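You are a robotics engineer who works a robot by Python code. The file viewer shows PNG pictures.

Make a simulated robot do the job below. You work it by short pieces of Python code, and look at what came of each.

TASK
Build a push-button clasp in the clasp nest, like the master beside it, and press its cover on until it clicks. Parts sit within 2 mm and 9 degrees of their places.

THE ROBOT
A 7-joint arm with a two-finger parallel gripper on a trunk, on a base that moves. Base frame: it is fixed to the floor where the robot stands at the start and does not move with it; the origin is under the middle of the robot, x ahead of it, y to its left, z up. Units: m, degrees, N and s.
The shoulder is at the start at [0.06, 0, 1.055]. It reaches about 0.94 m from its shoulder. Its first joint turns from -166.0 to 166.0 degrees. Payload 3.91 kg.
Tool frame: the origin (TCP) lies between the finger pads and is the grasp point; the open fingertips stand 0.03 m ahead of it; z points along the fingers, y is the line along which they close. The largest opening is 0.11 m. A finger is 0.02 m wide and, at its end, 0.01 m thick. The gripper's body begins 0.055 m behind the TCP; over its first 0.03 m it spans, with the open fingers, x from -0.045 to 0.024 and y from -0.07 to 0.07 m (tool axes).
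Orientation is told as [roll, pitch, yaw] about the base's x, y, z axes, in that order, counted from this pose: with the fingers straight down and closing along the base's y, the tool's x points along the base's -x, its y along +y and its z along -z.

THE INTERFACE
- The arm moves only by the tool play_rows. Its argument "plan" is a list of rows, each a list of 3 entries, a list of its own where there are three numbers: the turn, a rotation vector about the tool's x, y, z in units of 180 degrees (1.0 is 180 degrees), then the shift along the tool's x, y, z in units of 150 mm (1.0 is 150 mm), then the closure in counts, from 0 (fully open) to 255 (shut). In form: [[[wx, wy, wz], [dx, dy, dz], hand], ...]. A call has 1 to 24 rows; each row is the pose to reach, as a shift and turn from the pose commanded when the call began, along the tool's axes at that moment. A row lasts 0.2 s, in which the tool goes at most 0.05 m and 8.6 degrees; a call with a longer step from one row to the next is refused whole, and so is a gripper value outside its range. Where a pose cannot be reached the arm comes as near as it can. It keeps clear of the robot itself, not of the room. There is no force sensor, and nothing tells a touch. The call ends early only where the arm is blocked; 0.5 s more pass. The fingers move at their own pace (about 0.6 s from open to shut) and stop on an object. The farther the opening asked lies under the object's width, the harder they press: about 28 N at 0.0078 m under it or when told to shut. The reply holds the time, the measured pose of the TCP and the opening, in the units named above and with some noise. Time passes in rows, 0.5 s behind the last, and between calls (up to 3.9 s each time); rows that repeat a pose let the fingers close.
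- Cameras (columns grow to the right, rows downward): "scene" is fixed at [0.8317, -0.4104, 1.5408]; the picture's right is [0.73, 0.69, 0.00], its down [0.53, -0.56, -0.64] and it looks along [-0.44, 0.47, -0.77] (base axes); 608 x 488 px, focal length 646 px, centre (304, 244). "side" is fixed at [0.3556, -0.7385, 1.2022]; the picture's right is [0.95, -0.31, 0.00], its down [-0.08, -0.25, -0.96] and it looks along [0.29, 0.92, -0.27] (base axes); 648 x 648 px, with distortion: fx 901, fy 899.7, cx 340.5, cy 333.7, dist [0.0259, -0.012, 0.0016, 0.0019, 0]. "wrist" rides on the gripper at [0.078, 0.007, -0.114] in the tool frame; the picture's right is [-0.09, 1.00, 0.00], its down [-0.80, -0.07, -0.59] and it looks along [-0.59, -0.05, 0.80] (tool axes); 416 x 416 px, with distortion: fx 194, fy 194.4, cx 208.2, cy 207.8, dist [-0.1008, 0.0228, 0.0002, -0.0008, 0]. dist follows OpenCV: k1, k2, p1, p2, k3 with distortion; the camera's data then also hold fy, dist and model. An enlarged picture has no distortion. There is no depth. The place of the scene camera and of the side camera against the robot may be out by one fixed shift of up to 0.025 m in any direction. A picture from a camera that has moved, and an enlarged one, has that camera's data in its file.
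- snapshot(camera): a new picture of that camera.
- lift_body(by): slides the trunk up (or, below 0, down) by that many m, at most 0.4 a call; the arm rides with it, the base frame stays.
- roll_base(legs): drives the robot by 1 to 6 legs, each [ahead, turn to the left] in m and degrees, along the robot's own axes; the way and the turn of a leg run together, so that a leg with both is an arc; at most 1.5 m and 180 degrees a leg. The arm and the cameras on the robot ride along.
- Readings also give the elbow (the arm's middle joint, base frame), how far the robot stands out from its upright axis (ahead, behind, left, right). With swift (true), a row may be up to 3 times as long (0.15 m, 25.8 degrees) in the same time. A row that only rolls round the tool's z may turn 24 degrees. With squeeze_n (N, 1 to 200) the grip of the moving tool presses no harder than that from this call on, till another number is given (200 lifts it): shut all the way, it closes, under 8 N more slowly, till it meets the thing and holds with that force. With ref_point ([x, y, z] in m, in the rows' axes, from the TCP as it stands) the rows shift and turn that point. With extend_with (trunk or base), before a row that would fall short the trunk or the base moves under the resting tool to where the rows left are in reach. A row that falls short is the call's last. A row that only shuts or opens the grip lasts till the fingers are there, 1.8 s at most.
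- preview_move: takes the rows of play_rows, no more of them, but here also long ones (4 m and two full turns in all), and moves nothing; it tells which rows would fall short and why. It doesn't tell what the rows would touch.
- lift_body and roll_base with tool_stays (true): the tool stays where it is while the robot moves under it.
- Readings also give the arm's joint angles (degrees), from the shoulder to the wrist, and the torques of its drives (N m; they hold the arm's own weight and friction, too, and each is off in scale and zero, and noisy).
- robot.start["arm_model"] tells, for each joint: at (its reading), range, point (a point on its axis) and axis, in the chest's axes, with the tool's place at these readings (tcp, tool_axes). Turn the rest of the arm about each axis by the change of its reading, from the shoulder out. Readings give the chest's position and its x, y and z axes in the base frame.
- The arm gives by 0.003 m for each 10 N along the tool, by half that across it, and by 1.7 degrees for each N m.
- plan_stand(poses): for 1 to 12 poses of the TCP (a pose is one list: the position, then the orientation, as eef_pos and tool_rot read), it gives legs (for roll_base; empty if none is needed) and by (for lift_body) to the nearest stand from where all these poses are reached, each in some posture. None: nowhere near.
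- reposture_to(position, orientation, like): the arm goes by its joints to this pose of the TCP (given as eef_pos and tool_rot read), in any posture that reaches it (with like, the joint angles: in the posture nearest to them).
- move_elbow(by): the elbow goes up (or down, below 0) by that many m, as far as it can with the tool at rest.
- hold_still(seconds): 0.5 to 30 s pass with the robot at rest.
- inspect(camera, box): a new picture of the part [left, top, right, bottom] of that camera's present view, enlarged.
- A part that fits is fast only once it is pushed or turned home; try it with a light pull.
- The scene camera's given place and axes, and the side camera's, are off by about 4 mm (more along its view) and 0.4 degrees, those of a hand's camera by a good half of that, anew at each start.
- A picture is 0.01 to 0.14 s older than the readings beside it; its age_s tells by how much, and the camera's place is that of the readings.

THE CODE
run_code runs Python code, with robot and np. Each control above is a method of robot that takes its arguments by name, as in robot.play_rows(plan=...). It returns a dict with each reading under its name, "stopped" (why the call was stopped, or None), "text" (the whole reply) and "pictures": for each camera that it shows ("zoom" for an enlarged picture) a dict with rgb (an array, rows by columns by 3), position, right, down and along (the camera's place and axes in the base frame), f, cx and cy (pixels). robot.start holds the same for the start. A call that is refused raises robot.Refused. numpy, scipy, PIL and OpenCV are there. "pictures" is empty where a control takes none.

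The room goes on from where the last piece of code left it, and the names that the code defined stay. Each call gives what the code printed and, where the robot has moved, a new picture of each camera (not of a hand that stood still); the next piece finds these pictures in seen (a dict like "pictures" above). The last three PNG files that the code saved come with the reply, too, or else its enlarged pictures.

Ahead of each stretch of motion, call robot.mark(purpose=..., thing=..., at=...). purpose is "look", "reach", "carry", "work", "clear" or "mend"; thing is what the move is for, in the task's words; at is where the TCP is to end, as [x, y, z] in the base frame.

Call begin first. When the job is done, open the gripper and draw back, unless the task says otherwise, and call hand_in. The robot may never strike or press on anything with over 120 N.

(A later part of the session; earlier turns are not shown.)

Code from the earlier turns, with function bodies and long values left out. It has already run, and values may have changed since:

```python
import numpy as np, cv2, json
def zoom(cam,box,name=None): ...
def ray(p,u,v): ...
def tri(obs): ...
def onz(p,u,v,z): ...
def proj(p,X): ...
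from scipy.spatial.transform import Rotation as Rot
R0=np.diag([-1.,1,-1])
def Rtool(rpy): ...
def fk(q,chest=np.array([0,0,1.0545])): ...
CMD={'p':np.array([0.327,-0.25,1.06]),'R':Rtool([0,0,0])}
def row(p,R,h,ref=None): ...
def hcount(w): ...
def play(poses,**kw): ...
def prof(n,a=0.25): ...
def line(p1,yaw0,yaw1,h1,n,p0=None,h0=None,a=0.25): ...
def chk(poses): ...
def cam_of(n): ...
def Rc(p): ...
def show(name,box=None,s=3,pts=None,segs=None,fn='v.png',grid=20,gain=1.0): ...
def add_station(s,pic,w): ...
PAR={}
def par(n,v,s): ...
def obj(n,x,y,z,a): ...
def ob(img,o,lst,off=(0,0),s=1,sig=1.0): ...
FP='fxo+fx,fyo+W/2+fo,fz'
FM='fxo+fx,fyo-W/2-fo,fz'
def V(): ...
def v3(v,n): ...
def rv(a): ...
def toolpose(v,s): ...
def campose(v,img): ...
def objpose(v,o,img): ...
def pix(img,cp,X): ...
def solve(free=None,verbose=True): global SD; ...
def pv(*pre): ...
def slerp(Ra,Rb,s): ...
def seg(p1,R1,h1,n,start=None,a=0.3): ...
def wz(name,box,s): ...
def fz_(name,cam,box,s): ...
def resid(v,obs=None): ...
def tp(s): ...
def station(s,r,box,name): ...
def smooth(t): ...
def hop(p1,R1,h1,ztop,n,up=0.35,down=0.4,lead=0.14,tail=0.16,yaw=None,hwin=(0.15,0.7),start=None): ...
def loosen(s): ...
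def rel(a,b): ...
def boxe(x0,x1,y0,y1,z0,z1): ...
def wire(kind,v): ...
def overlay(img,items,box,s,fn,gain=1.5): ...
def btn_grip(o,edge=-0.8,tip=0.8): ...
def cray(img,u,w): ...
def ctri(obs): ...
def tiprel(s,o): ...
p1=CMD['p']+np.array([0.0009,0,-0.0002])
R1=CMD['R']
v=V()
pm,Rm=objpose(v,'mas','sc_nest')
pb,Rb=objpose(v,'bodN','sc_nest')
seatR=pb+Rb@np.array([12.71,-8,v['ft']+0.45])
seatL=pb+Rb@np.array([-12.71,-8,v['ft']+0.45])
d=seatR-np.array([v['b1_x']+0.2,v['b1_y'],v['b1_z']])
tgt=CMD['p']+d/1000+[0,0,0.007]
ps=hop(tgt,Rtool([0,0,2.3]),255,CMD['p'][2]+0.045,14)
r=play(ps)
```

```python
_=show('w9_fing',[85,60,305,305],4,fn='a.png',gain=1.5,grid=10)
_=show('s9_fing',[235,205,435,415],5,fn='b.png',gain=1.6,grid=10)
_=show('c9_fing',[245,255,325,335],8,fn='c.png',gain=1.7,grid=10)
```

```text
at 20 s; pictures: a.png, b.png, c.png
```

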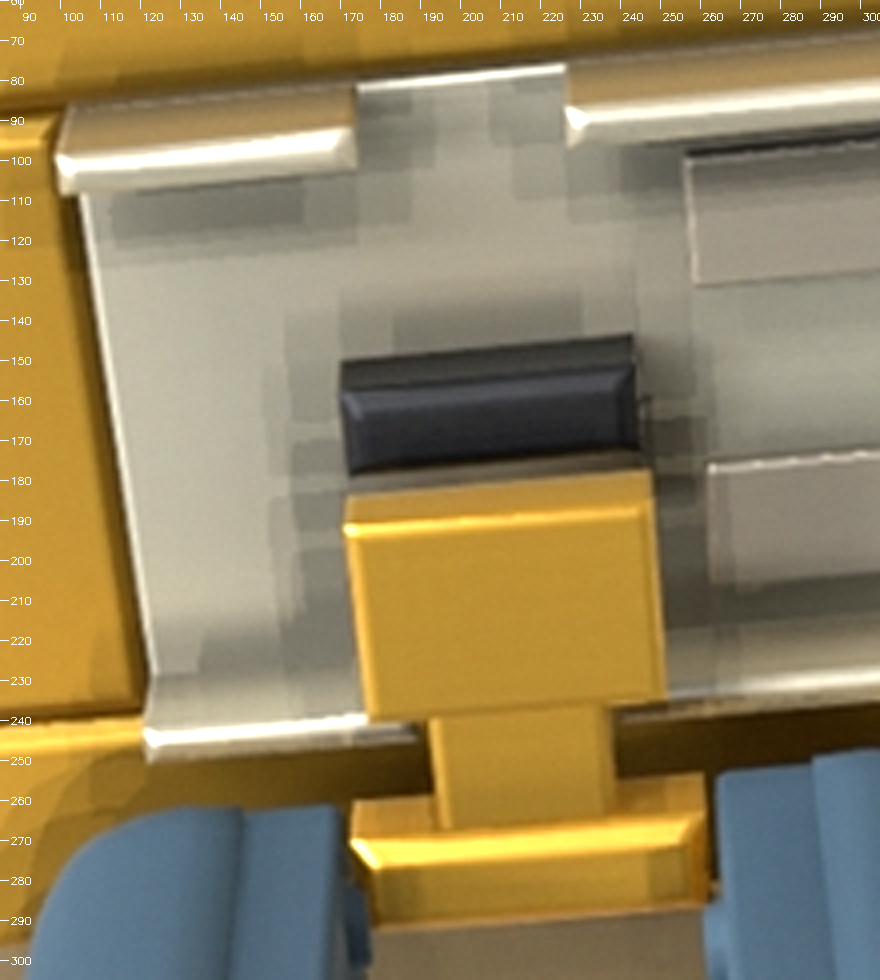

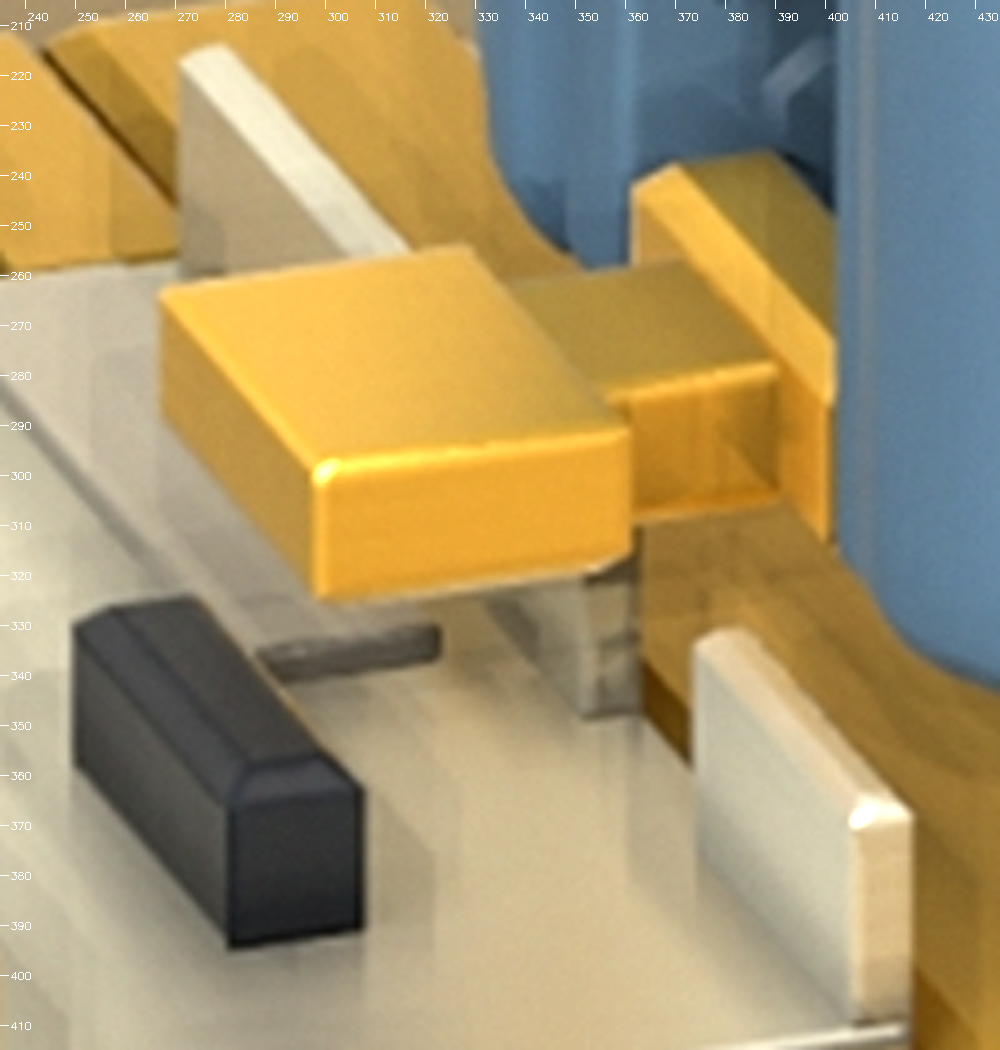

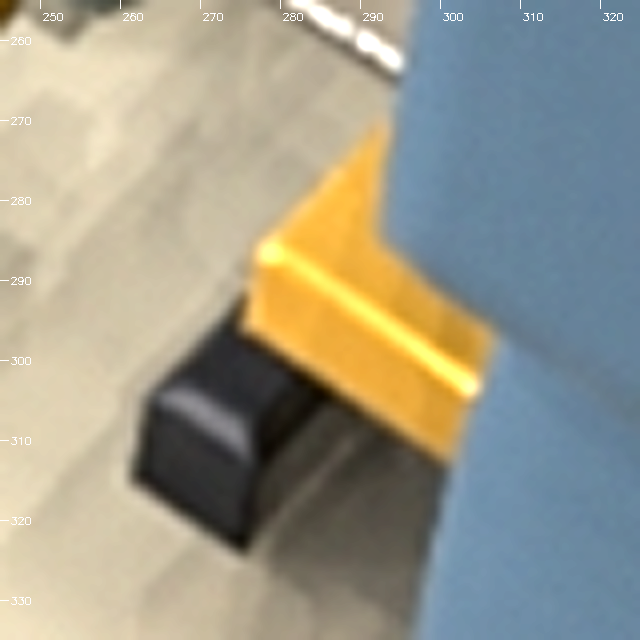

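```python
obj('bh9',610.9,31,841.3,2.3);par('bh9_rx',0,1);par('bh9_ry',0,1.5)
ob('w9_fing','bodN',[('-rw,r0,ft',339,361),('-rw,r1,ft',633,333),('rw,r0,rh',349,477),('rw,r1,rh',641,450),('-bw+wt,-bl,bh',60,197),('-bw+wt,n0,bh',357,168),('-bw+wt,n1,bh',568,148),('bw,-bl,bh',145,763),('bw,n0,bh',417,742)],(85,60),4)
ob('w9_fing','bh9',[('-tl,-blw,0',348,496),('-tl,blw,0',651,469),('-nk,-blw,kh',367,725),('-nk,blw,kh',668,699),('-nk,-kw,kh',427,719),('-nk,kw,kh',612,703),('0,-hw,0',353,802),('0,hw,0',703,773),('0,-hw,hs',350,841),('ht,-hw,hs',366,932),('ht,hw,hs',713,904)],(85,60),4)
ob('w9_fing','tool',[(FM,337,805),(FP,715,773)],(85,60),4)
ob('s9_fing','bh9',[('-tl,-blw,0',316,605),('-tl,blw,0',159,413),('-tl,blw,kh',159,290),('-nk,-blw,kh',632,427),('-nk,-blw,0',632,558),('0,hw,hs',632,184),('0,-kw,kh',778,362),('0,kw,kh',684,258)],(235,205),5)
ob('s9_fing','bodN',[('-rw,r0,ft',227,952),('rw,r0,ft',365,932),('-rw,r1,ft',72,766),('rw,r0,rh',367,788),('-rw,r1,rh',72,623),('bw-wt,n0,bh',693,636),('bw-wt,bl,bh',178,53),('bw,-bl,bh',914,808),('bw-wt,n1,ft',583,721)],(235,205),5)
ob('c9_fing','bh9',[('-tl,-blw,0',241,327)],(245,255),8)
ob('c9_fing','bodN',[('-rw,r0,ft',130,480),('rw,r0,ft',245,556)],(245,255),8)
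solve()
tp(9);rel('bh9','bodN');tiprel(9,'bh9');pv('bh9','bodN')
```

```text
rms 0.5037250200152411
  big w6_body nest sw,pl,sh [-2.4 -1. ]
tool 9 [619.76  31.73 870.76] [-0.09  0.19  2.15] tip mid [619.63  31.6  840.79]
bh9 in bodN [11.34 -7.75  8.98] [ 0.08 -0.03 -0.19]
finger edge in bh9 [-0.14 -0.02 -0.27] [-0.11  0.12 -0.02]
bh9_x=609.79±0.28 bh9_y=31.25±0.31 bh9_z=841.09±0.59 bh9_a=2.17±0.32 bh9_rx=0.02±0.45 bh9_ry=0.07±0.47
bodN_x=598.12±0.28 bodN_y=38.52±0.31 bodN_z=832.13±0.59 bodN_a=2.35±0.12 bodN_rx=-0.06±0.13 bodN_ry=0.10±0.17
at 20 s; pictures: none, as the robot has not moved
```

```python
dl=Rb@np.array([1.3,-0.25,-1.3])/1000
ps=seg(CMD['p']+dl,Rtool([0,0,2.45]),255,2)
r=play(ps)
station(10,r,[172,125,242,195],'w10_fing')
fz_('s10_fing','side',[295,430,365,500],10)
fz_('c10_fing','scene',[355,265,435,329],10);
_=show('w10_fing',[85,60,305,305],4,fn='a.png',gain=1.5,grid=10)
_=show('s10_fing',[235,205,435,415],5,fn='b.png',gain=1.6,grid=10)
_=show('c10_fing',[245,255,325,335],8,fn='c.png',gain=1.7,grid=10)
```

```text
stopped: None | cmd [0.6217 0.0312 0.8706] [0.   0.   2.45] | meas [0.6207, 0.0311, 0.8693] [-0.1, 0.2, 2.1] w 0.0113 t 20.5
  q [-26.7, 50.1, -35.4, 91.7, 35.4, 50.1, -24.6] tau [-0.05, -21.33, -4.0, -5.56, 0.01, -0.03, -0.06] chest [0.0004, 0.0006, 1.0561]
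station 10 [0.6226 0.0297 0.8705] [-0.16  0.2   2.25] 11.299999999999999
at 21 s; pictures: scene, wrist, side, a.png, b.png, c.png
```

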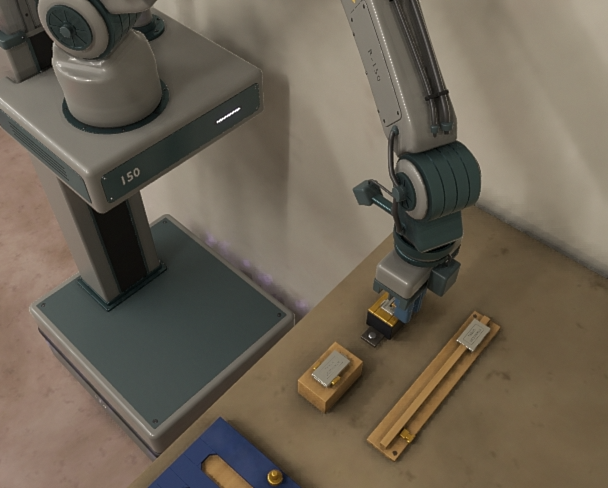

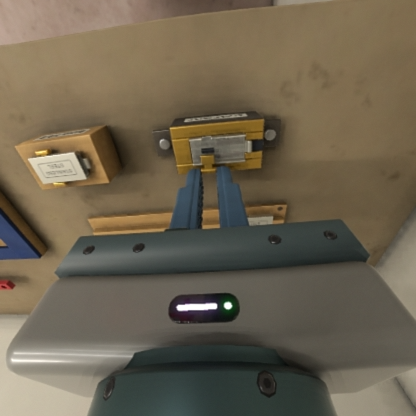

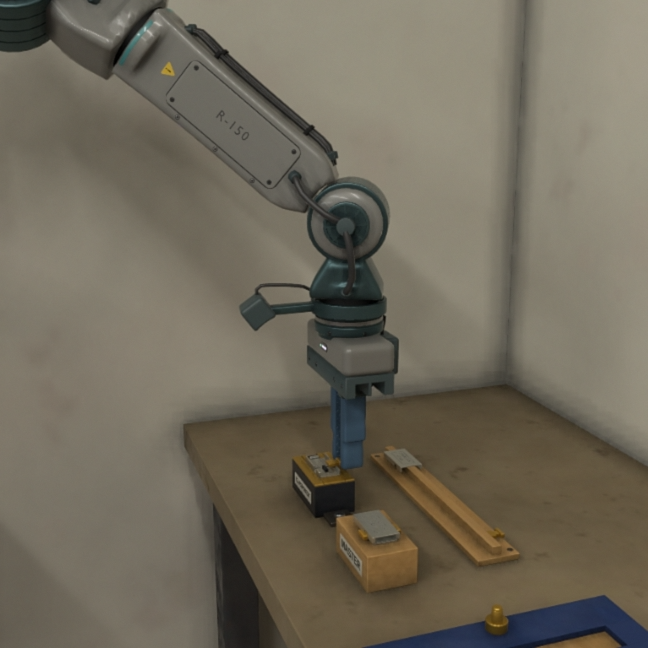

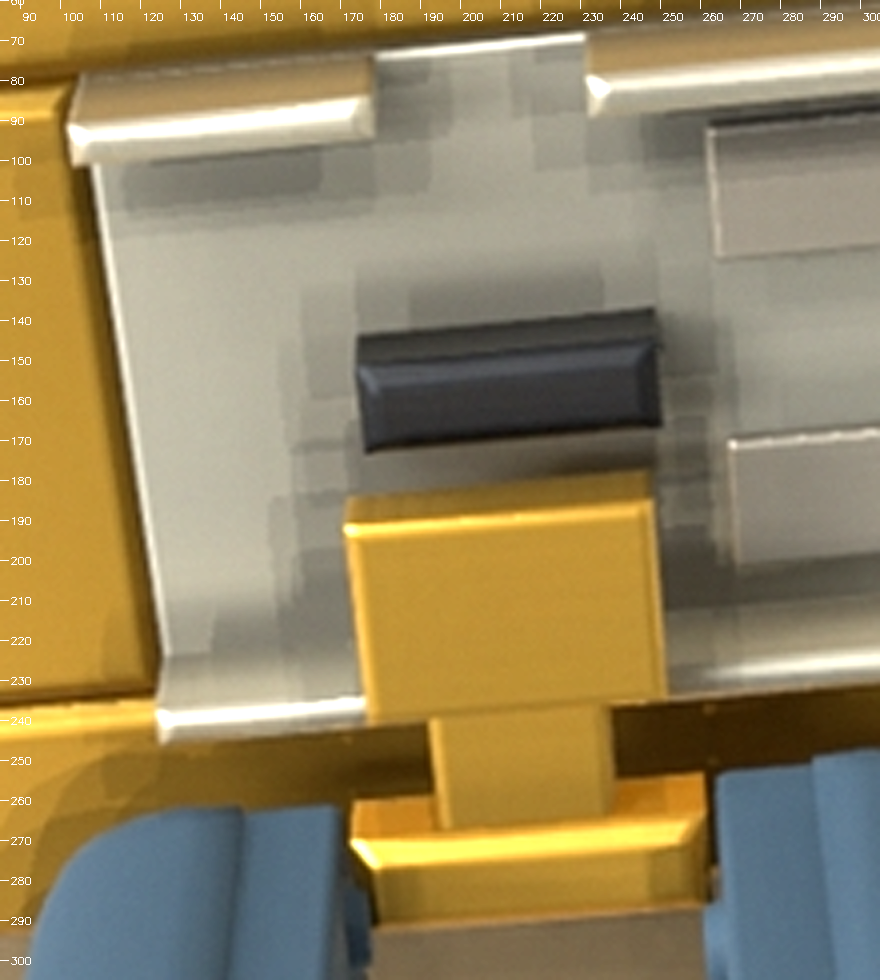

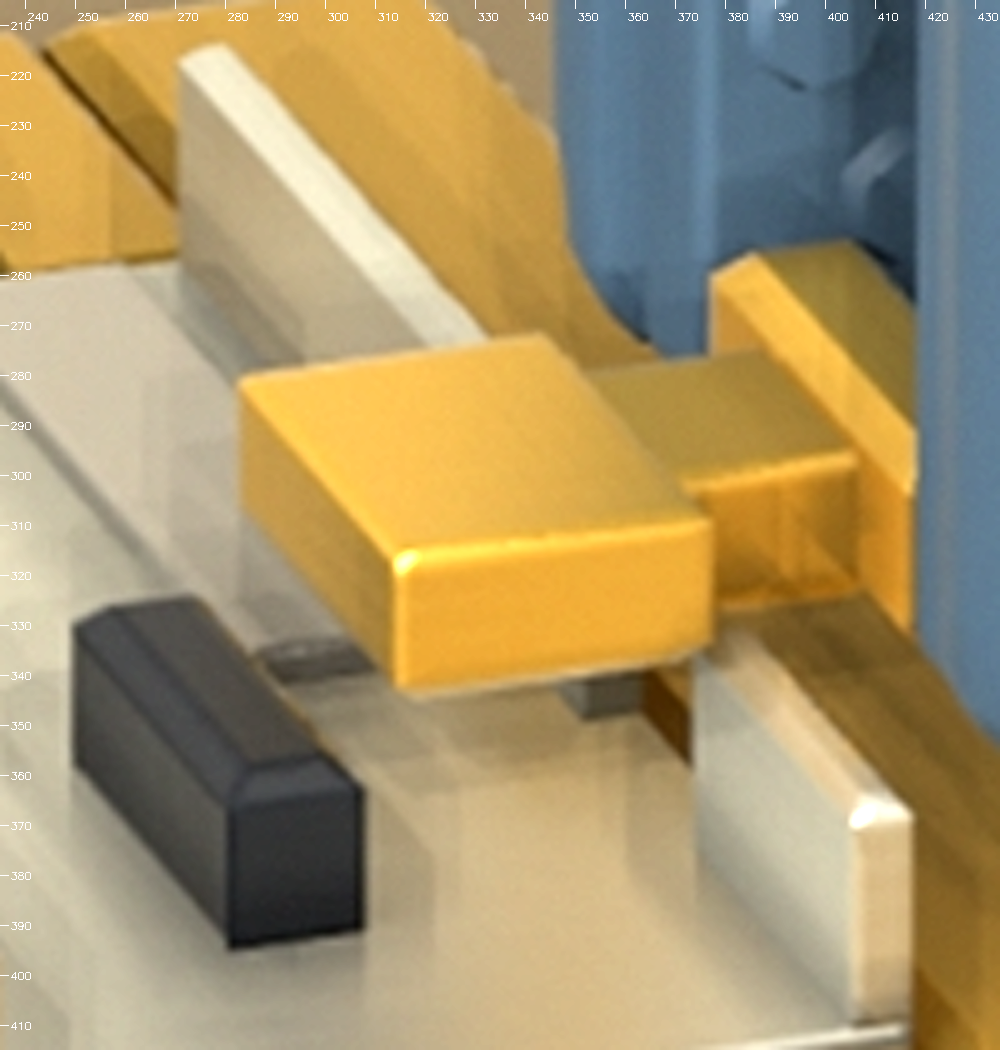

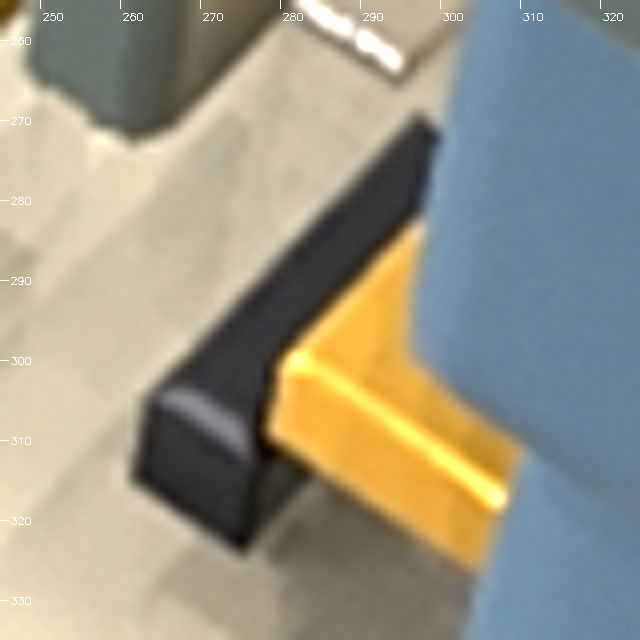

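```python
obj('bh10',610.9,31,839.3,2.3);par('bh10_rx',0,1);par('bh10_ry',0,1.5)
WB=[('-tl,-blw,0',348,496),('-tl,blw,0',651,469),('-nk,-blw,kh',367,725),('-nk,blw,kh',668,699),('-nk,-kw,kh',427,719),('-nk,kw,kh',612,703),('0,-hw,0',353,802),('0,hw,0',703,773),('0,-hw,hs',350,841),('ht,-hw,hs',366,932),('ht,hw,hs',713,904)]
ob('w10_fing','bodN',[('-rw,r0,ft',356,336),('-rw,r1,ft',654,307),('rw,r0,rh',365,454),('rw,r1,rh',663,426),('-bw+wt,-bl,bh',73,167),('-bw+wt,n0,bh',376,138),('-bw+wt,n1,bh',589,118),('bw,-bl,bh',159,745)],(85,60),4)
ob('w10_fing','bh10',WB,(85,60),4)
ob('w10_fing','tool',[(FM,337,805),(FP,715,773)],(85,60),4)
ob('s10_fing','bh10',[('-tl,-blw,0',397,694),('-tl,blw,0',239,502),('-tl,blw,kh',238,377),('-nk,-blw,kh',712,516),('-nk,-blw,0',712,646),('0,hw,hs',711,273),('0,-kw,kh',858,451),('0,kw,kh',764,347)],(235,205),5)
ob('c10_fing','bh10',[('-tl,-blw,0',266,433)],(245,255),8)
solve()
tp(10);rel('bh10','bodN');rel('bh9','bodN');tiprel(10,'bh10')
```

```text
rms 0.49925895688013916
  big w6_body nest sw,pl,sh [-2.4 -0.9]
tool 10 [621.21  30.85 869.38] [-0.11  0.21  2.16] tip mid [620.96  30.71 839.41]
bh10 in bodN [12.81 -8.54  7.1 ] [-0.01  0.05 -0.2 ]
bh9 in bodN [11.34 -7.74  8.97] [ 0.09 -0.02 -0.17]
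finger edge in bh10 [-0.32 -0.02  0.14] [-0.04  0.09  0.02]
at 21 s; pictures: none, as the robot has not moved
```

```python
p0=CMD['p'].copy();dl=Rb@np.array([-0.05,0.4,0])/1000
ps=[(p0+dl+[0,0,z/1000],CMD['R'],255) for z in (0,-0.4,-1.6,-3.2,-4.4,-4.9)]
r=play(ps)
station(11,r,[172,125,242,195],'w11_fing')
fz_('s11_fing','side',[295,430,365,500],11)
fz_('c11_fing','scene',[355,265,435,329],11);
_=show('w11_fing',[85,60,305,305],4,fn='a.png',gain=1.5,grid=10)
_=show('s11_fing',[235,235,435,445],5,fn='b.png',gain=1.6,grid=10)
_=show('c11_fing',[245,255,325,335],8,fn='c.png',gain=1.7,grid=10)
```

```text
stopped: None | cmd [0.6216 0.0316 0.8657] [0.   0.   2.45] | meas [0.6225, 0.032, 0.8657] [-0.1, 0.3, 2.1] w 0.0113 t 22.0
  q [-26.5, 50.6, -35.1, 91.5, 35.6, 49.8, -24.7] tau [0.25, -21.54, -4.36, -5.66, -0.09, -0.07, -0.06] chest [0.0005, 0.0007, 1.0561]
station 11 [0.6227 0.0302 0.8645] [-0.07  0.32  2.29] 11.299999999999999
at 22 s; pictures: scene, wrist, side, a.png, b.png, c.png
```

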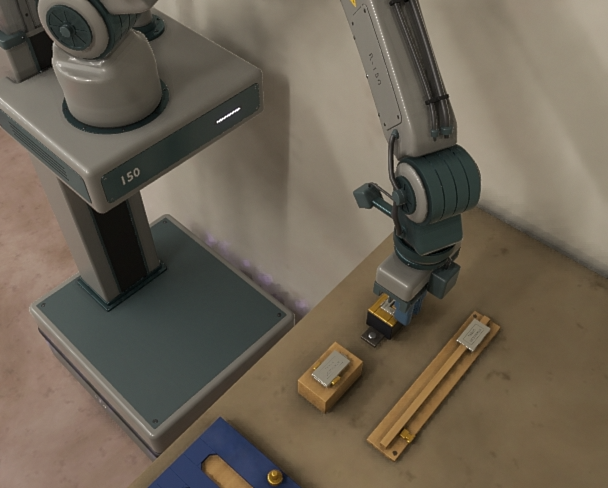

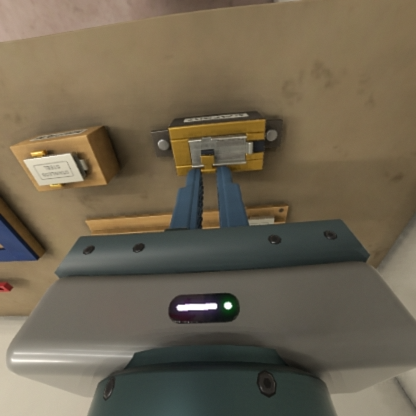

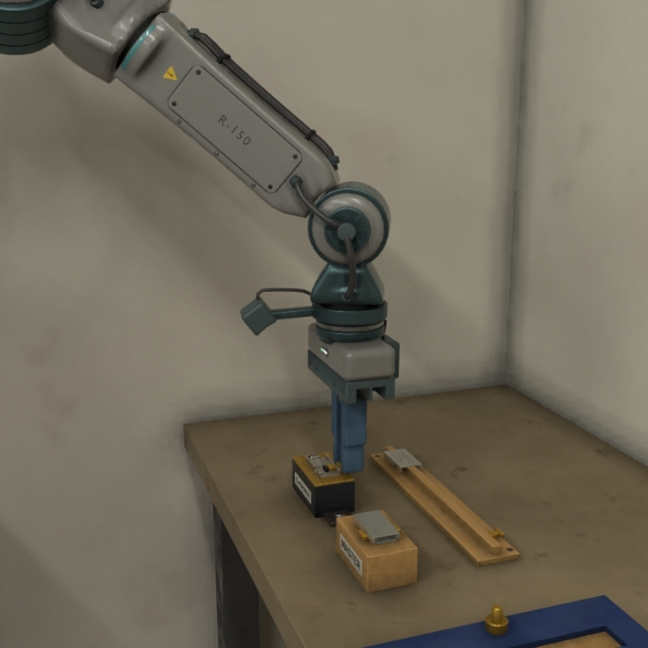

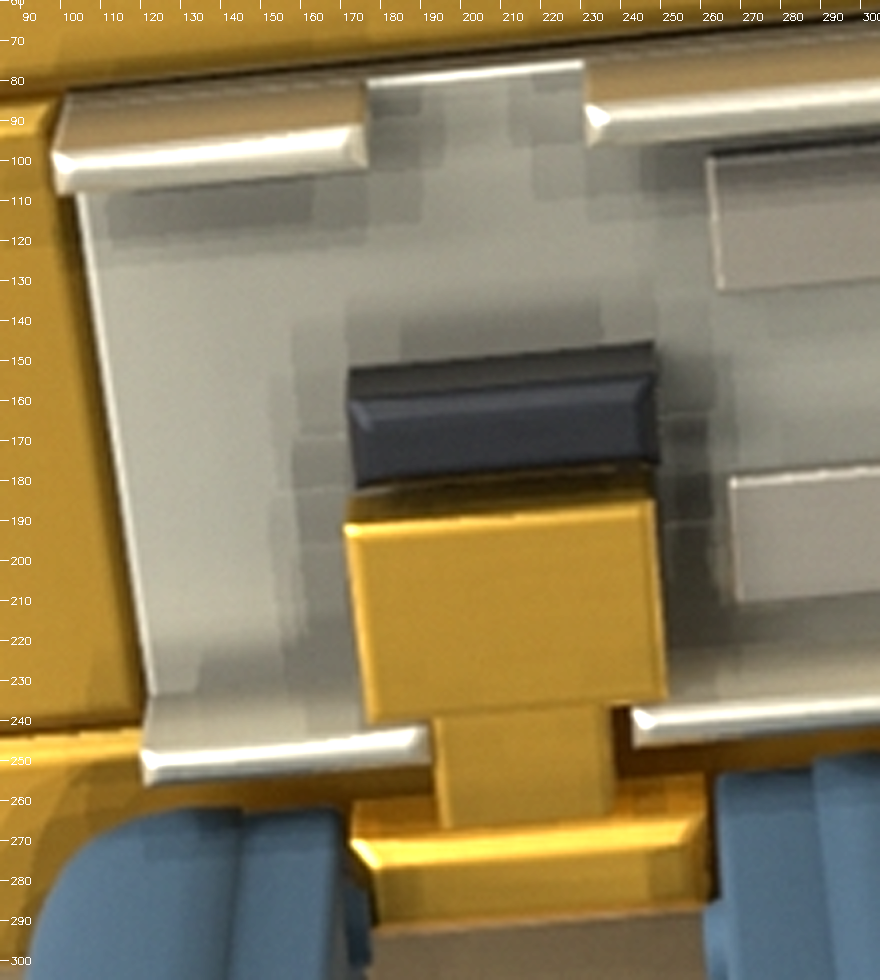

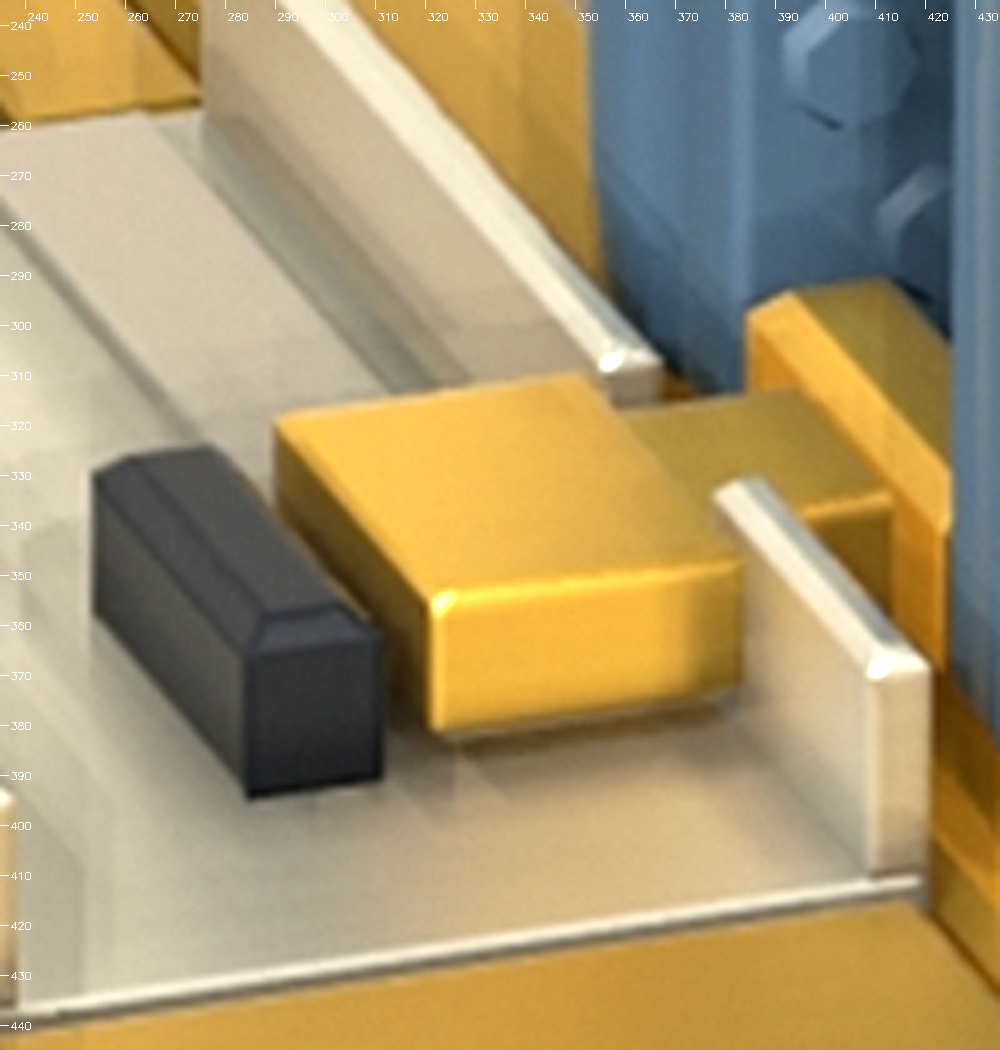

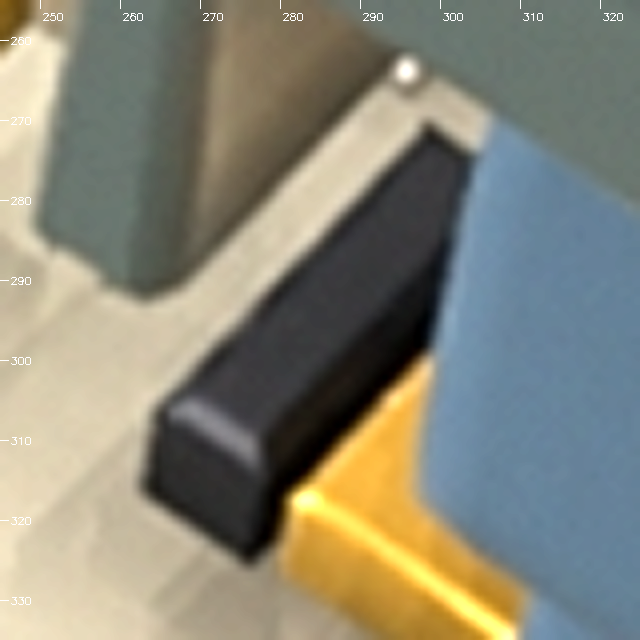

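```python
obj('bh11',611.5,31,834.8,2.3);par('bh11_rx',0,1);par('bh11_ry',0,1.5)
obj('bod11',598.5,38.5,832.15,2.3);par('bod11_rx',0,0.5);par('bod11_ry',0,0.5)
ob('w11_fing','bod11',[('-rw,r0,ft',348,369),('-rw,r1,ft',654,340),('rw,r0,rh',356,489),('rw,r1,rh',661,461),('-bw+wt,-bl,bh',56,194),('-bw+wt,n0,bh',369,166),('-bw+wt,n1,bh',587,146),('bw,-bl,bh',143,787),('bw,n0,bh',431,763),('bw,n1,bh',634,748)],(85,60),4)
ob('w11_fing','bh11',WB,(85,60),4)
ob('w11_fing','tool',[(FM,337,807),(FP,717,775)],(85,60),4)
ob('s11_fing','bh11',[('-tl,-blw,0',432,737),('-tl,blw,kh',274,418),('-nk,-blw,kh',746,557),('-nk,-blw,0',746,688),('0,hw,hs',746,314),('0,-kw,kh',893,491),('0,kw,kh',799,387)],(235,235),5)
ob('s11_fing','bod11',[('-rw,r0,ft',245,802),('rw,r0,ft',383,780),('-rw,r1,ft',91,615),('rw,r0,rh',385,636),('-rw,r1,rh',91,472),('bw-wt,n0,bh',713,486),('bw,-bl,bh',932,657),('bw,n1,bh',663,354)],(235,235),5)
ob('c11_fing','bod11',[('-rw,r0,ft',138,489),('rw,r0,ft',252,566),('-rw,r1,rh',428,122)],(245,255),8)
solve()
tp(11);rel('bh11','bod11');rel('bod11','nest');rel('bodN','nest');tiprel(11,'bh11')
```

```text
rms 0.4913925975648077
  big w6_body nest sw,pl,sh [-2.4 -0.9]
tool 11 [622.24  30.96 864.81] [-0.08  0.33  2.19] tip mid [621.93  30.76 834.83]
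bh11 in bod11 [13.25 -8.35  2.74] [-0.19 -0.28  0.05]
bod11 in nest [ 0.18 -0.23  0.4 ] [-0.06  0.13 -0.32]
bodN in nest [-0.23 -0.12  0.42] [-0.06  0.07 -0.03]
finger edge in bh11 [-0.24 -0.03 -0.06] [0.16 0.47 0.08]
at 22 s; pictures: none, as the robot has not moved
```

```python
p1=CMD['p']+Rb@np.array([-0.4,0.2,-0.6])/1000
r=play([(p1,CMD['R'],255)])
robot.mark(purpose='clear',thing='push button',at=[float(x) for x in p1+[0,0,0.013]])
h=hcount(0.019)
r=play([(p1,CMD['R'],h),(p1+[0.0003,0,0.003],CMD['R'],h),(p1+[0.001,0,0.013],CMD['R'],h)])
station(12,r,[172,115,242,185],'w12_fing')
fz_('s12_fing','side',[295,430,365,500],12)
fz_('c12_fing','scene',[355,265,435,329],12);
_=show('w12_fing',[85,80,305,325],4,fn='a.png',gain=1.5,grid=10)
_=show('s12_fing',[235,235,455,445],5,fn='b.png',gain=1.6,grid=10)
```

```text
stopped: None | cmd [0.6212 0.0318 0.8651] [0.   0.   2.45] | meas [0.6198, 0.0306, 0.8646] [-0.1, 0.2, 2.1] w 0.0113 t 22.7
  q [-26.6, 50.4, -35.1, 91.8, 35.6, 49.6, -24.8] tau [0.26, -20.95, -4.15, -5.91, -0.12, 0.09, 0.02] chest [0.0004, 0.0006, 1.0561]
stopped: None | cmd [0.6222 0.0318 0.8781] [0.   0.   2.45] | meas [0.6217, 0.031, 0.8773] [-0.1, 0.2, 2.1] w 0.0192 t 24.0
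  q [-26.8, 49.4, -35.6, 91.4, 34.8, 50.9, -24.2] tau [-0.19, -20.99, -4.26, -5.75, -0.1, 0.13, 0.03] chest [0.0005, 0.0007, 1.0561]
station 12 [0.6243 0.0304 0.8778] [-0.03  0.17  2.26] 19.2
at 24 s; pictures: scene, wrist, side, a.png, b.png
```

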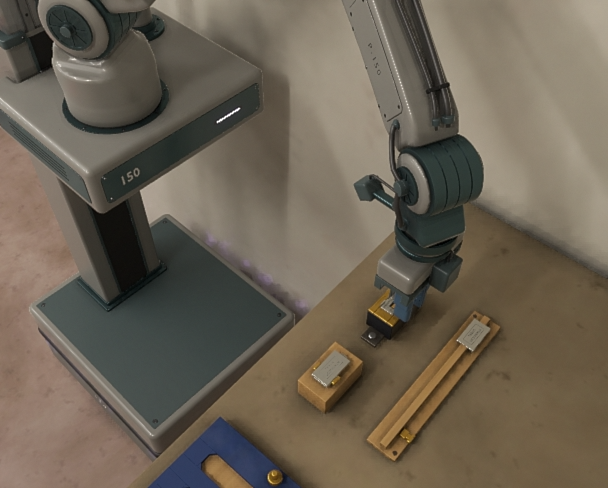

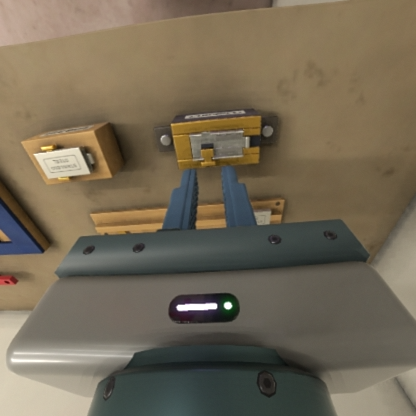

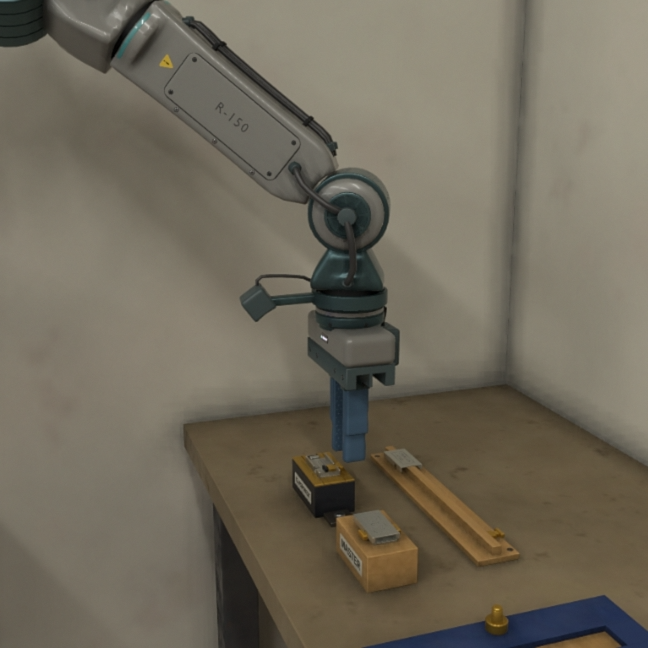

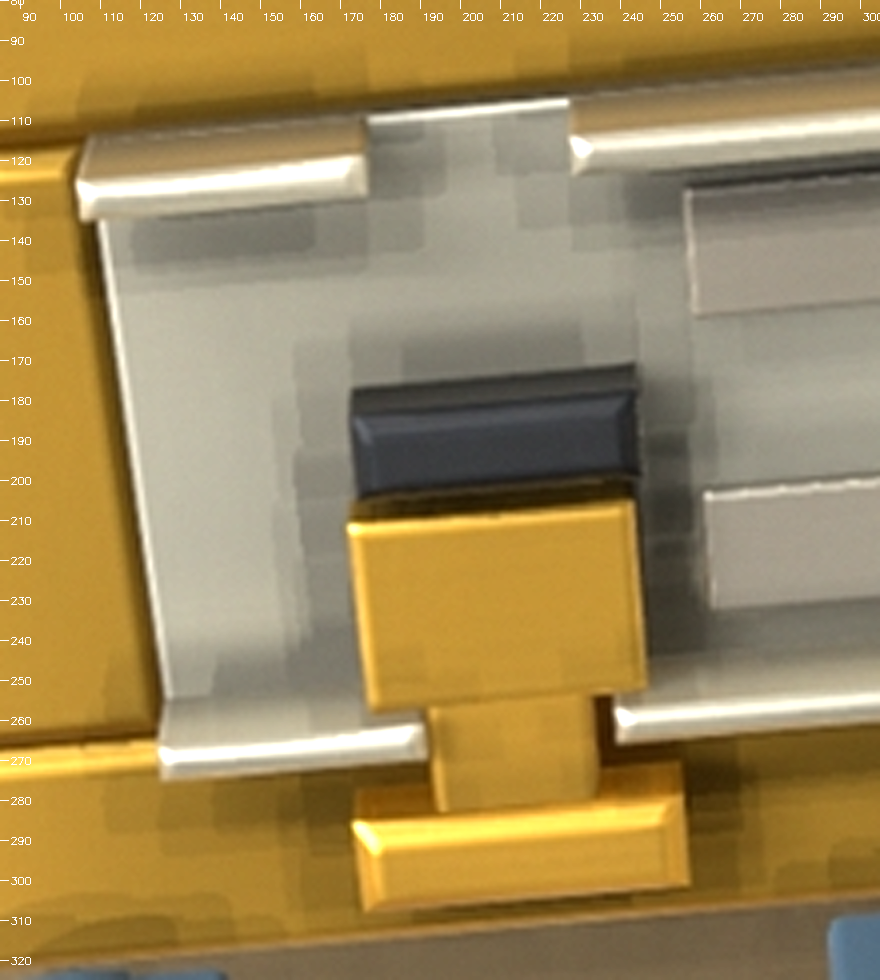

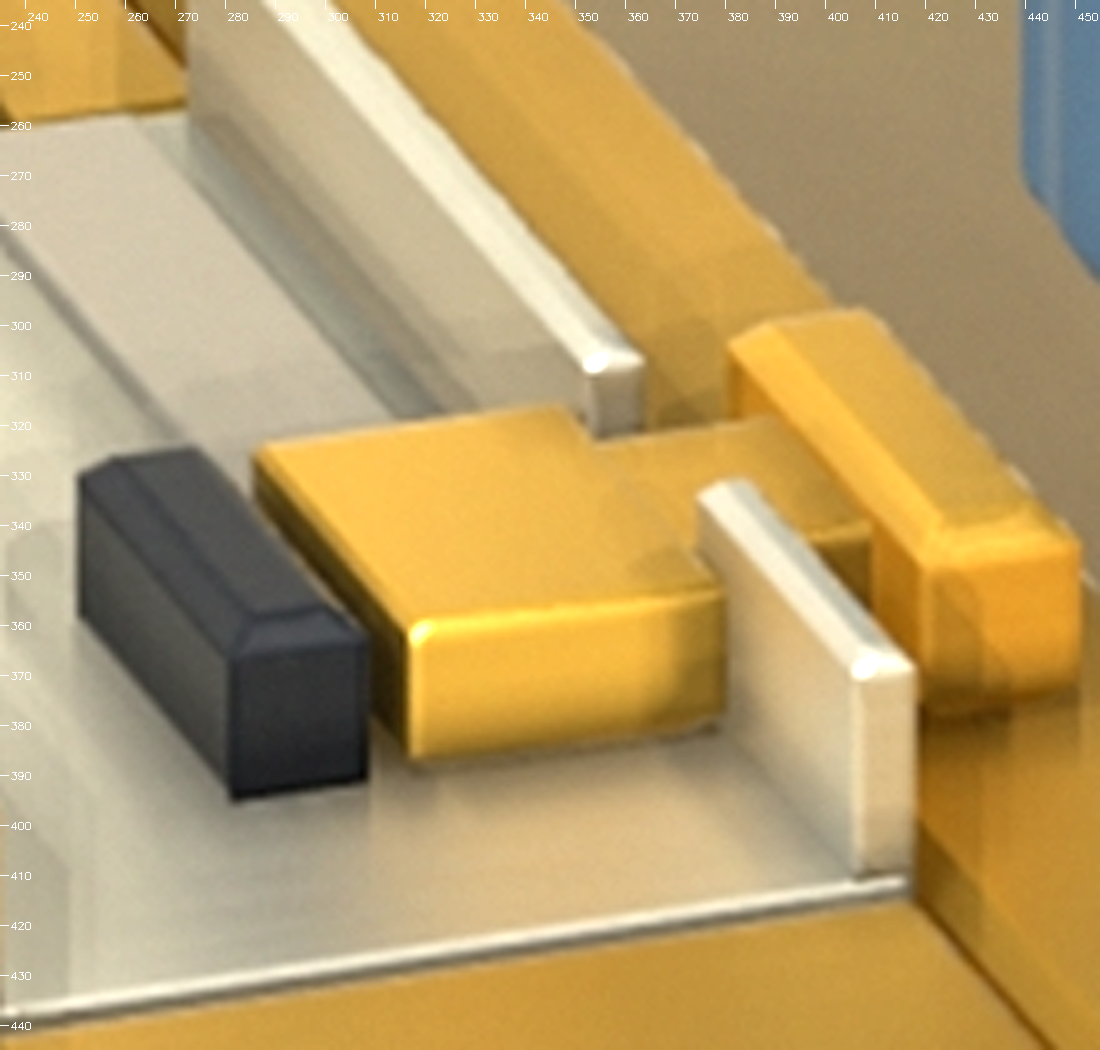

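```python
obj('bR',611.2,30.7,834.3,2.3);par('bR_rx',0,1);par('bR_ry',0,1.5)
obj('bod12',598.3,38.5,832.15,2.3);par('bod12_rx',0,0.5);par('bod12_ry',0,0.5)
ob('w12_fing','bod12',[('-rw,r0,ft',351,389),('-rw,r1,ft',634,363),('rw,r0,rh',359,499),('rw,r1,rh',641,474),('-bw+wt,-bl,bh',80,221),('-bw+wt,n0,bh',369,196),('-bw+wt,n1,bh',571,177),('bw,-bl,bh',161,781),('bw,n0,bh',429,759),('bw,n1,bh',617,745)],(85,80),4)
ob('w12_fing','bR',[('-nk,-blw,kh',368,714),('-nk,blw,kh',648,690),('-nk,-kw,kh',426,709),('-nk,kw,kh',595,694),('0,-hw,0',356,790),('0,hw,0',682,762),('0,-hw,hs',351,821),('ht,-hw,hs',364,914),('ht,hw,hs',691,885)],(85,80),4)
ob('w12_fing','tool',[(FP,829,919)],(85,80),4)
ob('s12_fing','bR',[('-tl,-blw,0',411,763),('-tl,blw,kh',252,447),('-nk,-blw,kh',726,585),('-nk,-blw,0',725,716),('0,hw,hs',726,344),('0,-kw,kh',872,520),('ht,-hw,hs',1083,540),('ht,-hw,0',1080,685)],(235,235),5)
ob('s12_fing','bod12',[('-rw,r0,ft',229,803),('rw,r0,ft',368,782),('-rw,r1,ft',76,617),('rw,r0,rh',370,638),('-rw,r1,rh',76,474),('bw-wt,n0,bh',697,488),('bw,-bl,bh',917,659),('bw,n1,bh',646,355)],(235,235),5)
ob('s12_fing','tool',[(FM,1021,181)],(235,235),5)
solve()
tp(12);rel('bR','bod12');rel('bod12','nest');pv('b2','bod12')
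OFF=np.array([0.0,-0.1,-0.4])
g=btn_grip('b2',edge=-0.6,tip=0.55);print(g)
pb,Rb=objpose(V(),'bod12','sc_nest')
seatL=pb+Rb@np.array([-12.71,-8,PAR['ft'][0]+0.45]);gL=seatL+Rb@np.array([-9.4,0,30.55]);print(seatL,gL)
rows=[row(g/1000,Rtool([0,0,2.2]),200)]+[row(g/1000+(gL-g)/1000*s+[0,0,0.04*(s<1)],Rtool([0,0,2.2-179*s]),200) for s in (0.25,0.5,0.75,1)]
print(robot.preview_move(plan=rows)['text'])
```

```text
rms 0.4808500729510518
  big w6_body nest sw,pl,sh [-2.4 -1. ]
tool 12 [622.26  30.94 877.71] [-0.06  0.2   2.18] tip mid [621.94  30.73 847.73]
bR in bod12 [13.11 -8.37  2.17] [-0.21 -0.19 -0.06]
bod12 in nest [-0.26 -0.49  0.53] [-0.02  0.11 -0.25]
b2_x=721.52±0.33 b2_y=-88.09±0.32 b2_z=806.25±0.59 b2_a=2.17±0.21
bod12_x=598.25±0.27 bod12_y=37.93±0.53 bod12_z=832.30±0.61 bod12_a=2.12±0.25 bod12_rx=-0.02±0.31 bod12_ry=0.11±0.32
[730.917  -87.7339 836.803 ]
[585.8528  29.4706 834.4221] [576.5166  29.1365 864.9898]
every row is in reach
at 24 s; pictures: scene, wrist, side
```

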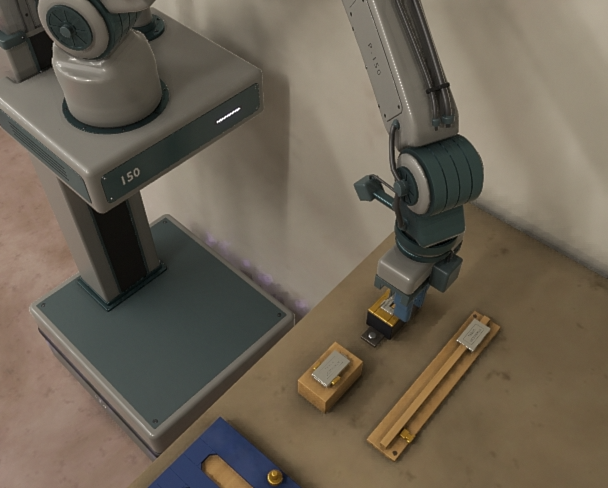

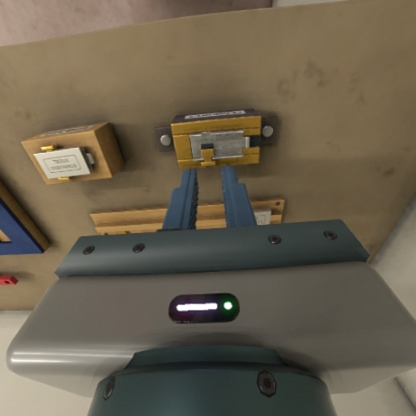

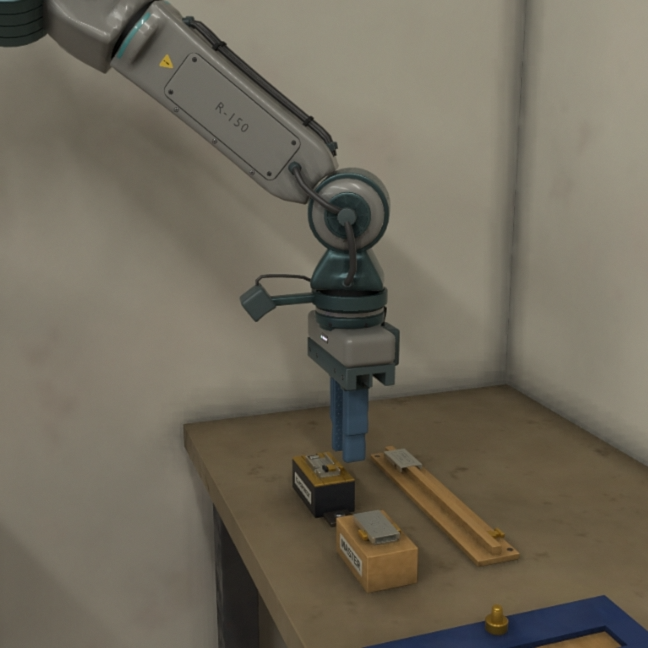

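```python
ps=hop((g-OFF)/1000,Rtool([0,-0.1,2.3]),hcount(0.019),0.882,12,up=0.25,down=0.55,lead=0.0,tail=0.25)
print(chk(ps));print(np.array([p for p,_,_ in ps]))
robot.mark(purpose='reach',thing='second push button',at=[float(x) for x in g/1000])
r=play(ps)
station(13,r,[172,130,242,200],'w13_fing')
fz_('s13_fing','side',[465,490,535,560],13)
_=show('w13_fing',[110,140,330,290],5,fn='a.png',gain=1.4,grid=10)
_=show('s13_fing',[160,300,400,500],4,fn='b.png',gain=1.6)
```

```text
(12, [np.float64(0.025659121914190217), np.float64(0.028615483798751475)])
[[ 0.6254  0.0283  0.8791]
 [ 0.635   0.0178  0.881 ]
 [ 0.6507  0.0005  0.882 ]
 [ 0.6679 -0.0184  0.882 ]
 [ 0.6852 -0.0374  0.882 ]
 [ 0.7024 -0.0564  0.881 ]
 [ 0.7181 -0.0736  0.8754]
 [ 0.7277 -0.0841  0.8666]
 [ 0.7309 -0.0876  0.8566]
 [ 0.7309 -0.0876  0.8471]
 [ 0.7309 -0.0876  0.84  ]
 [ 0.7309 -0.0876  0.8372]]
stopped: None | cmd [ 0.7309 -0.0876  0.8372] [ 0.  -0.1  2.3] | meas [0.7319, -0.0882, 0.8356] [-0.1, 0.3, 2.1] w 0.0192 t 26.7
  q [-7.3, 68.1, -33.7, 56.8, 35.0, 64.0, -26.1] tau [-0.22, -26.76, -4.0, -6.12, 0.02, -0.11, -0.01] chest [0.0005, 0.0006, 1.056]
station 13 [ 0.7327 -0.0883  0.8365] [-0.07  0.29  2.16] 19.2
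at 27 s; pictures: scene, wrist, side, a.png, b.png
```

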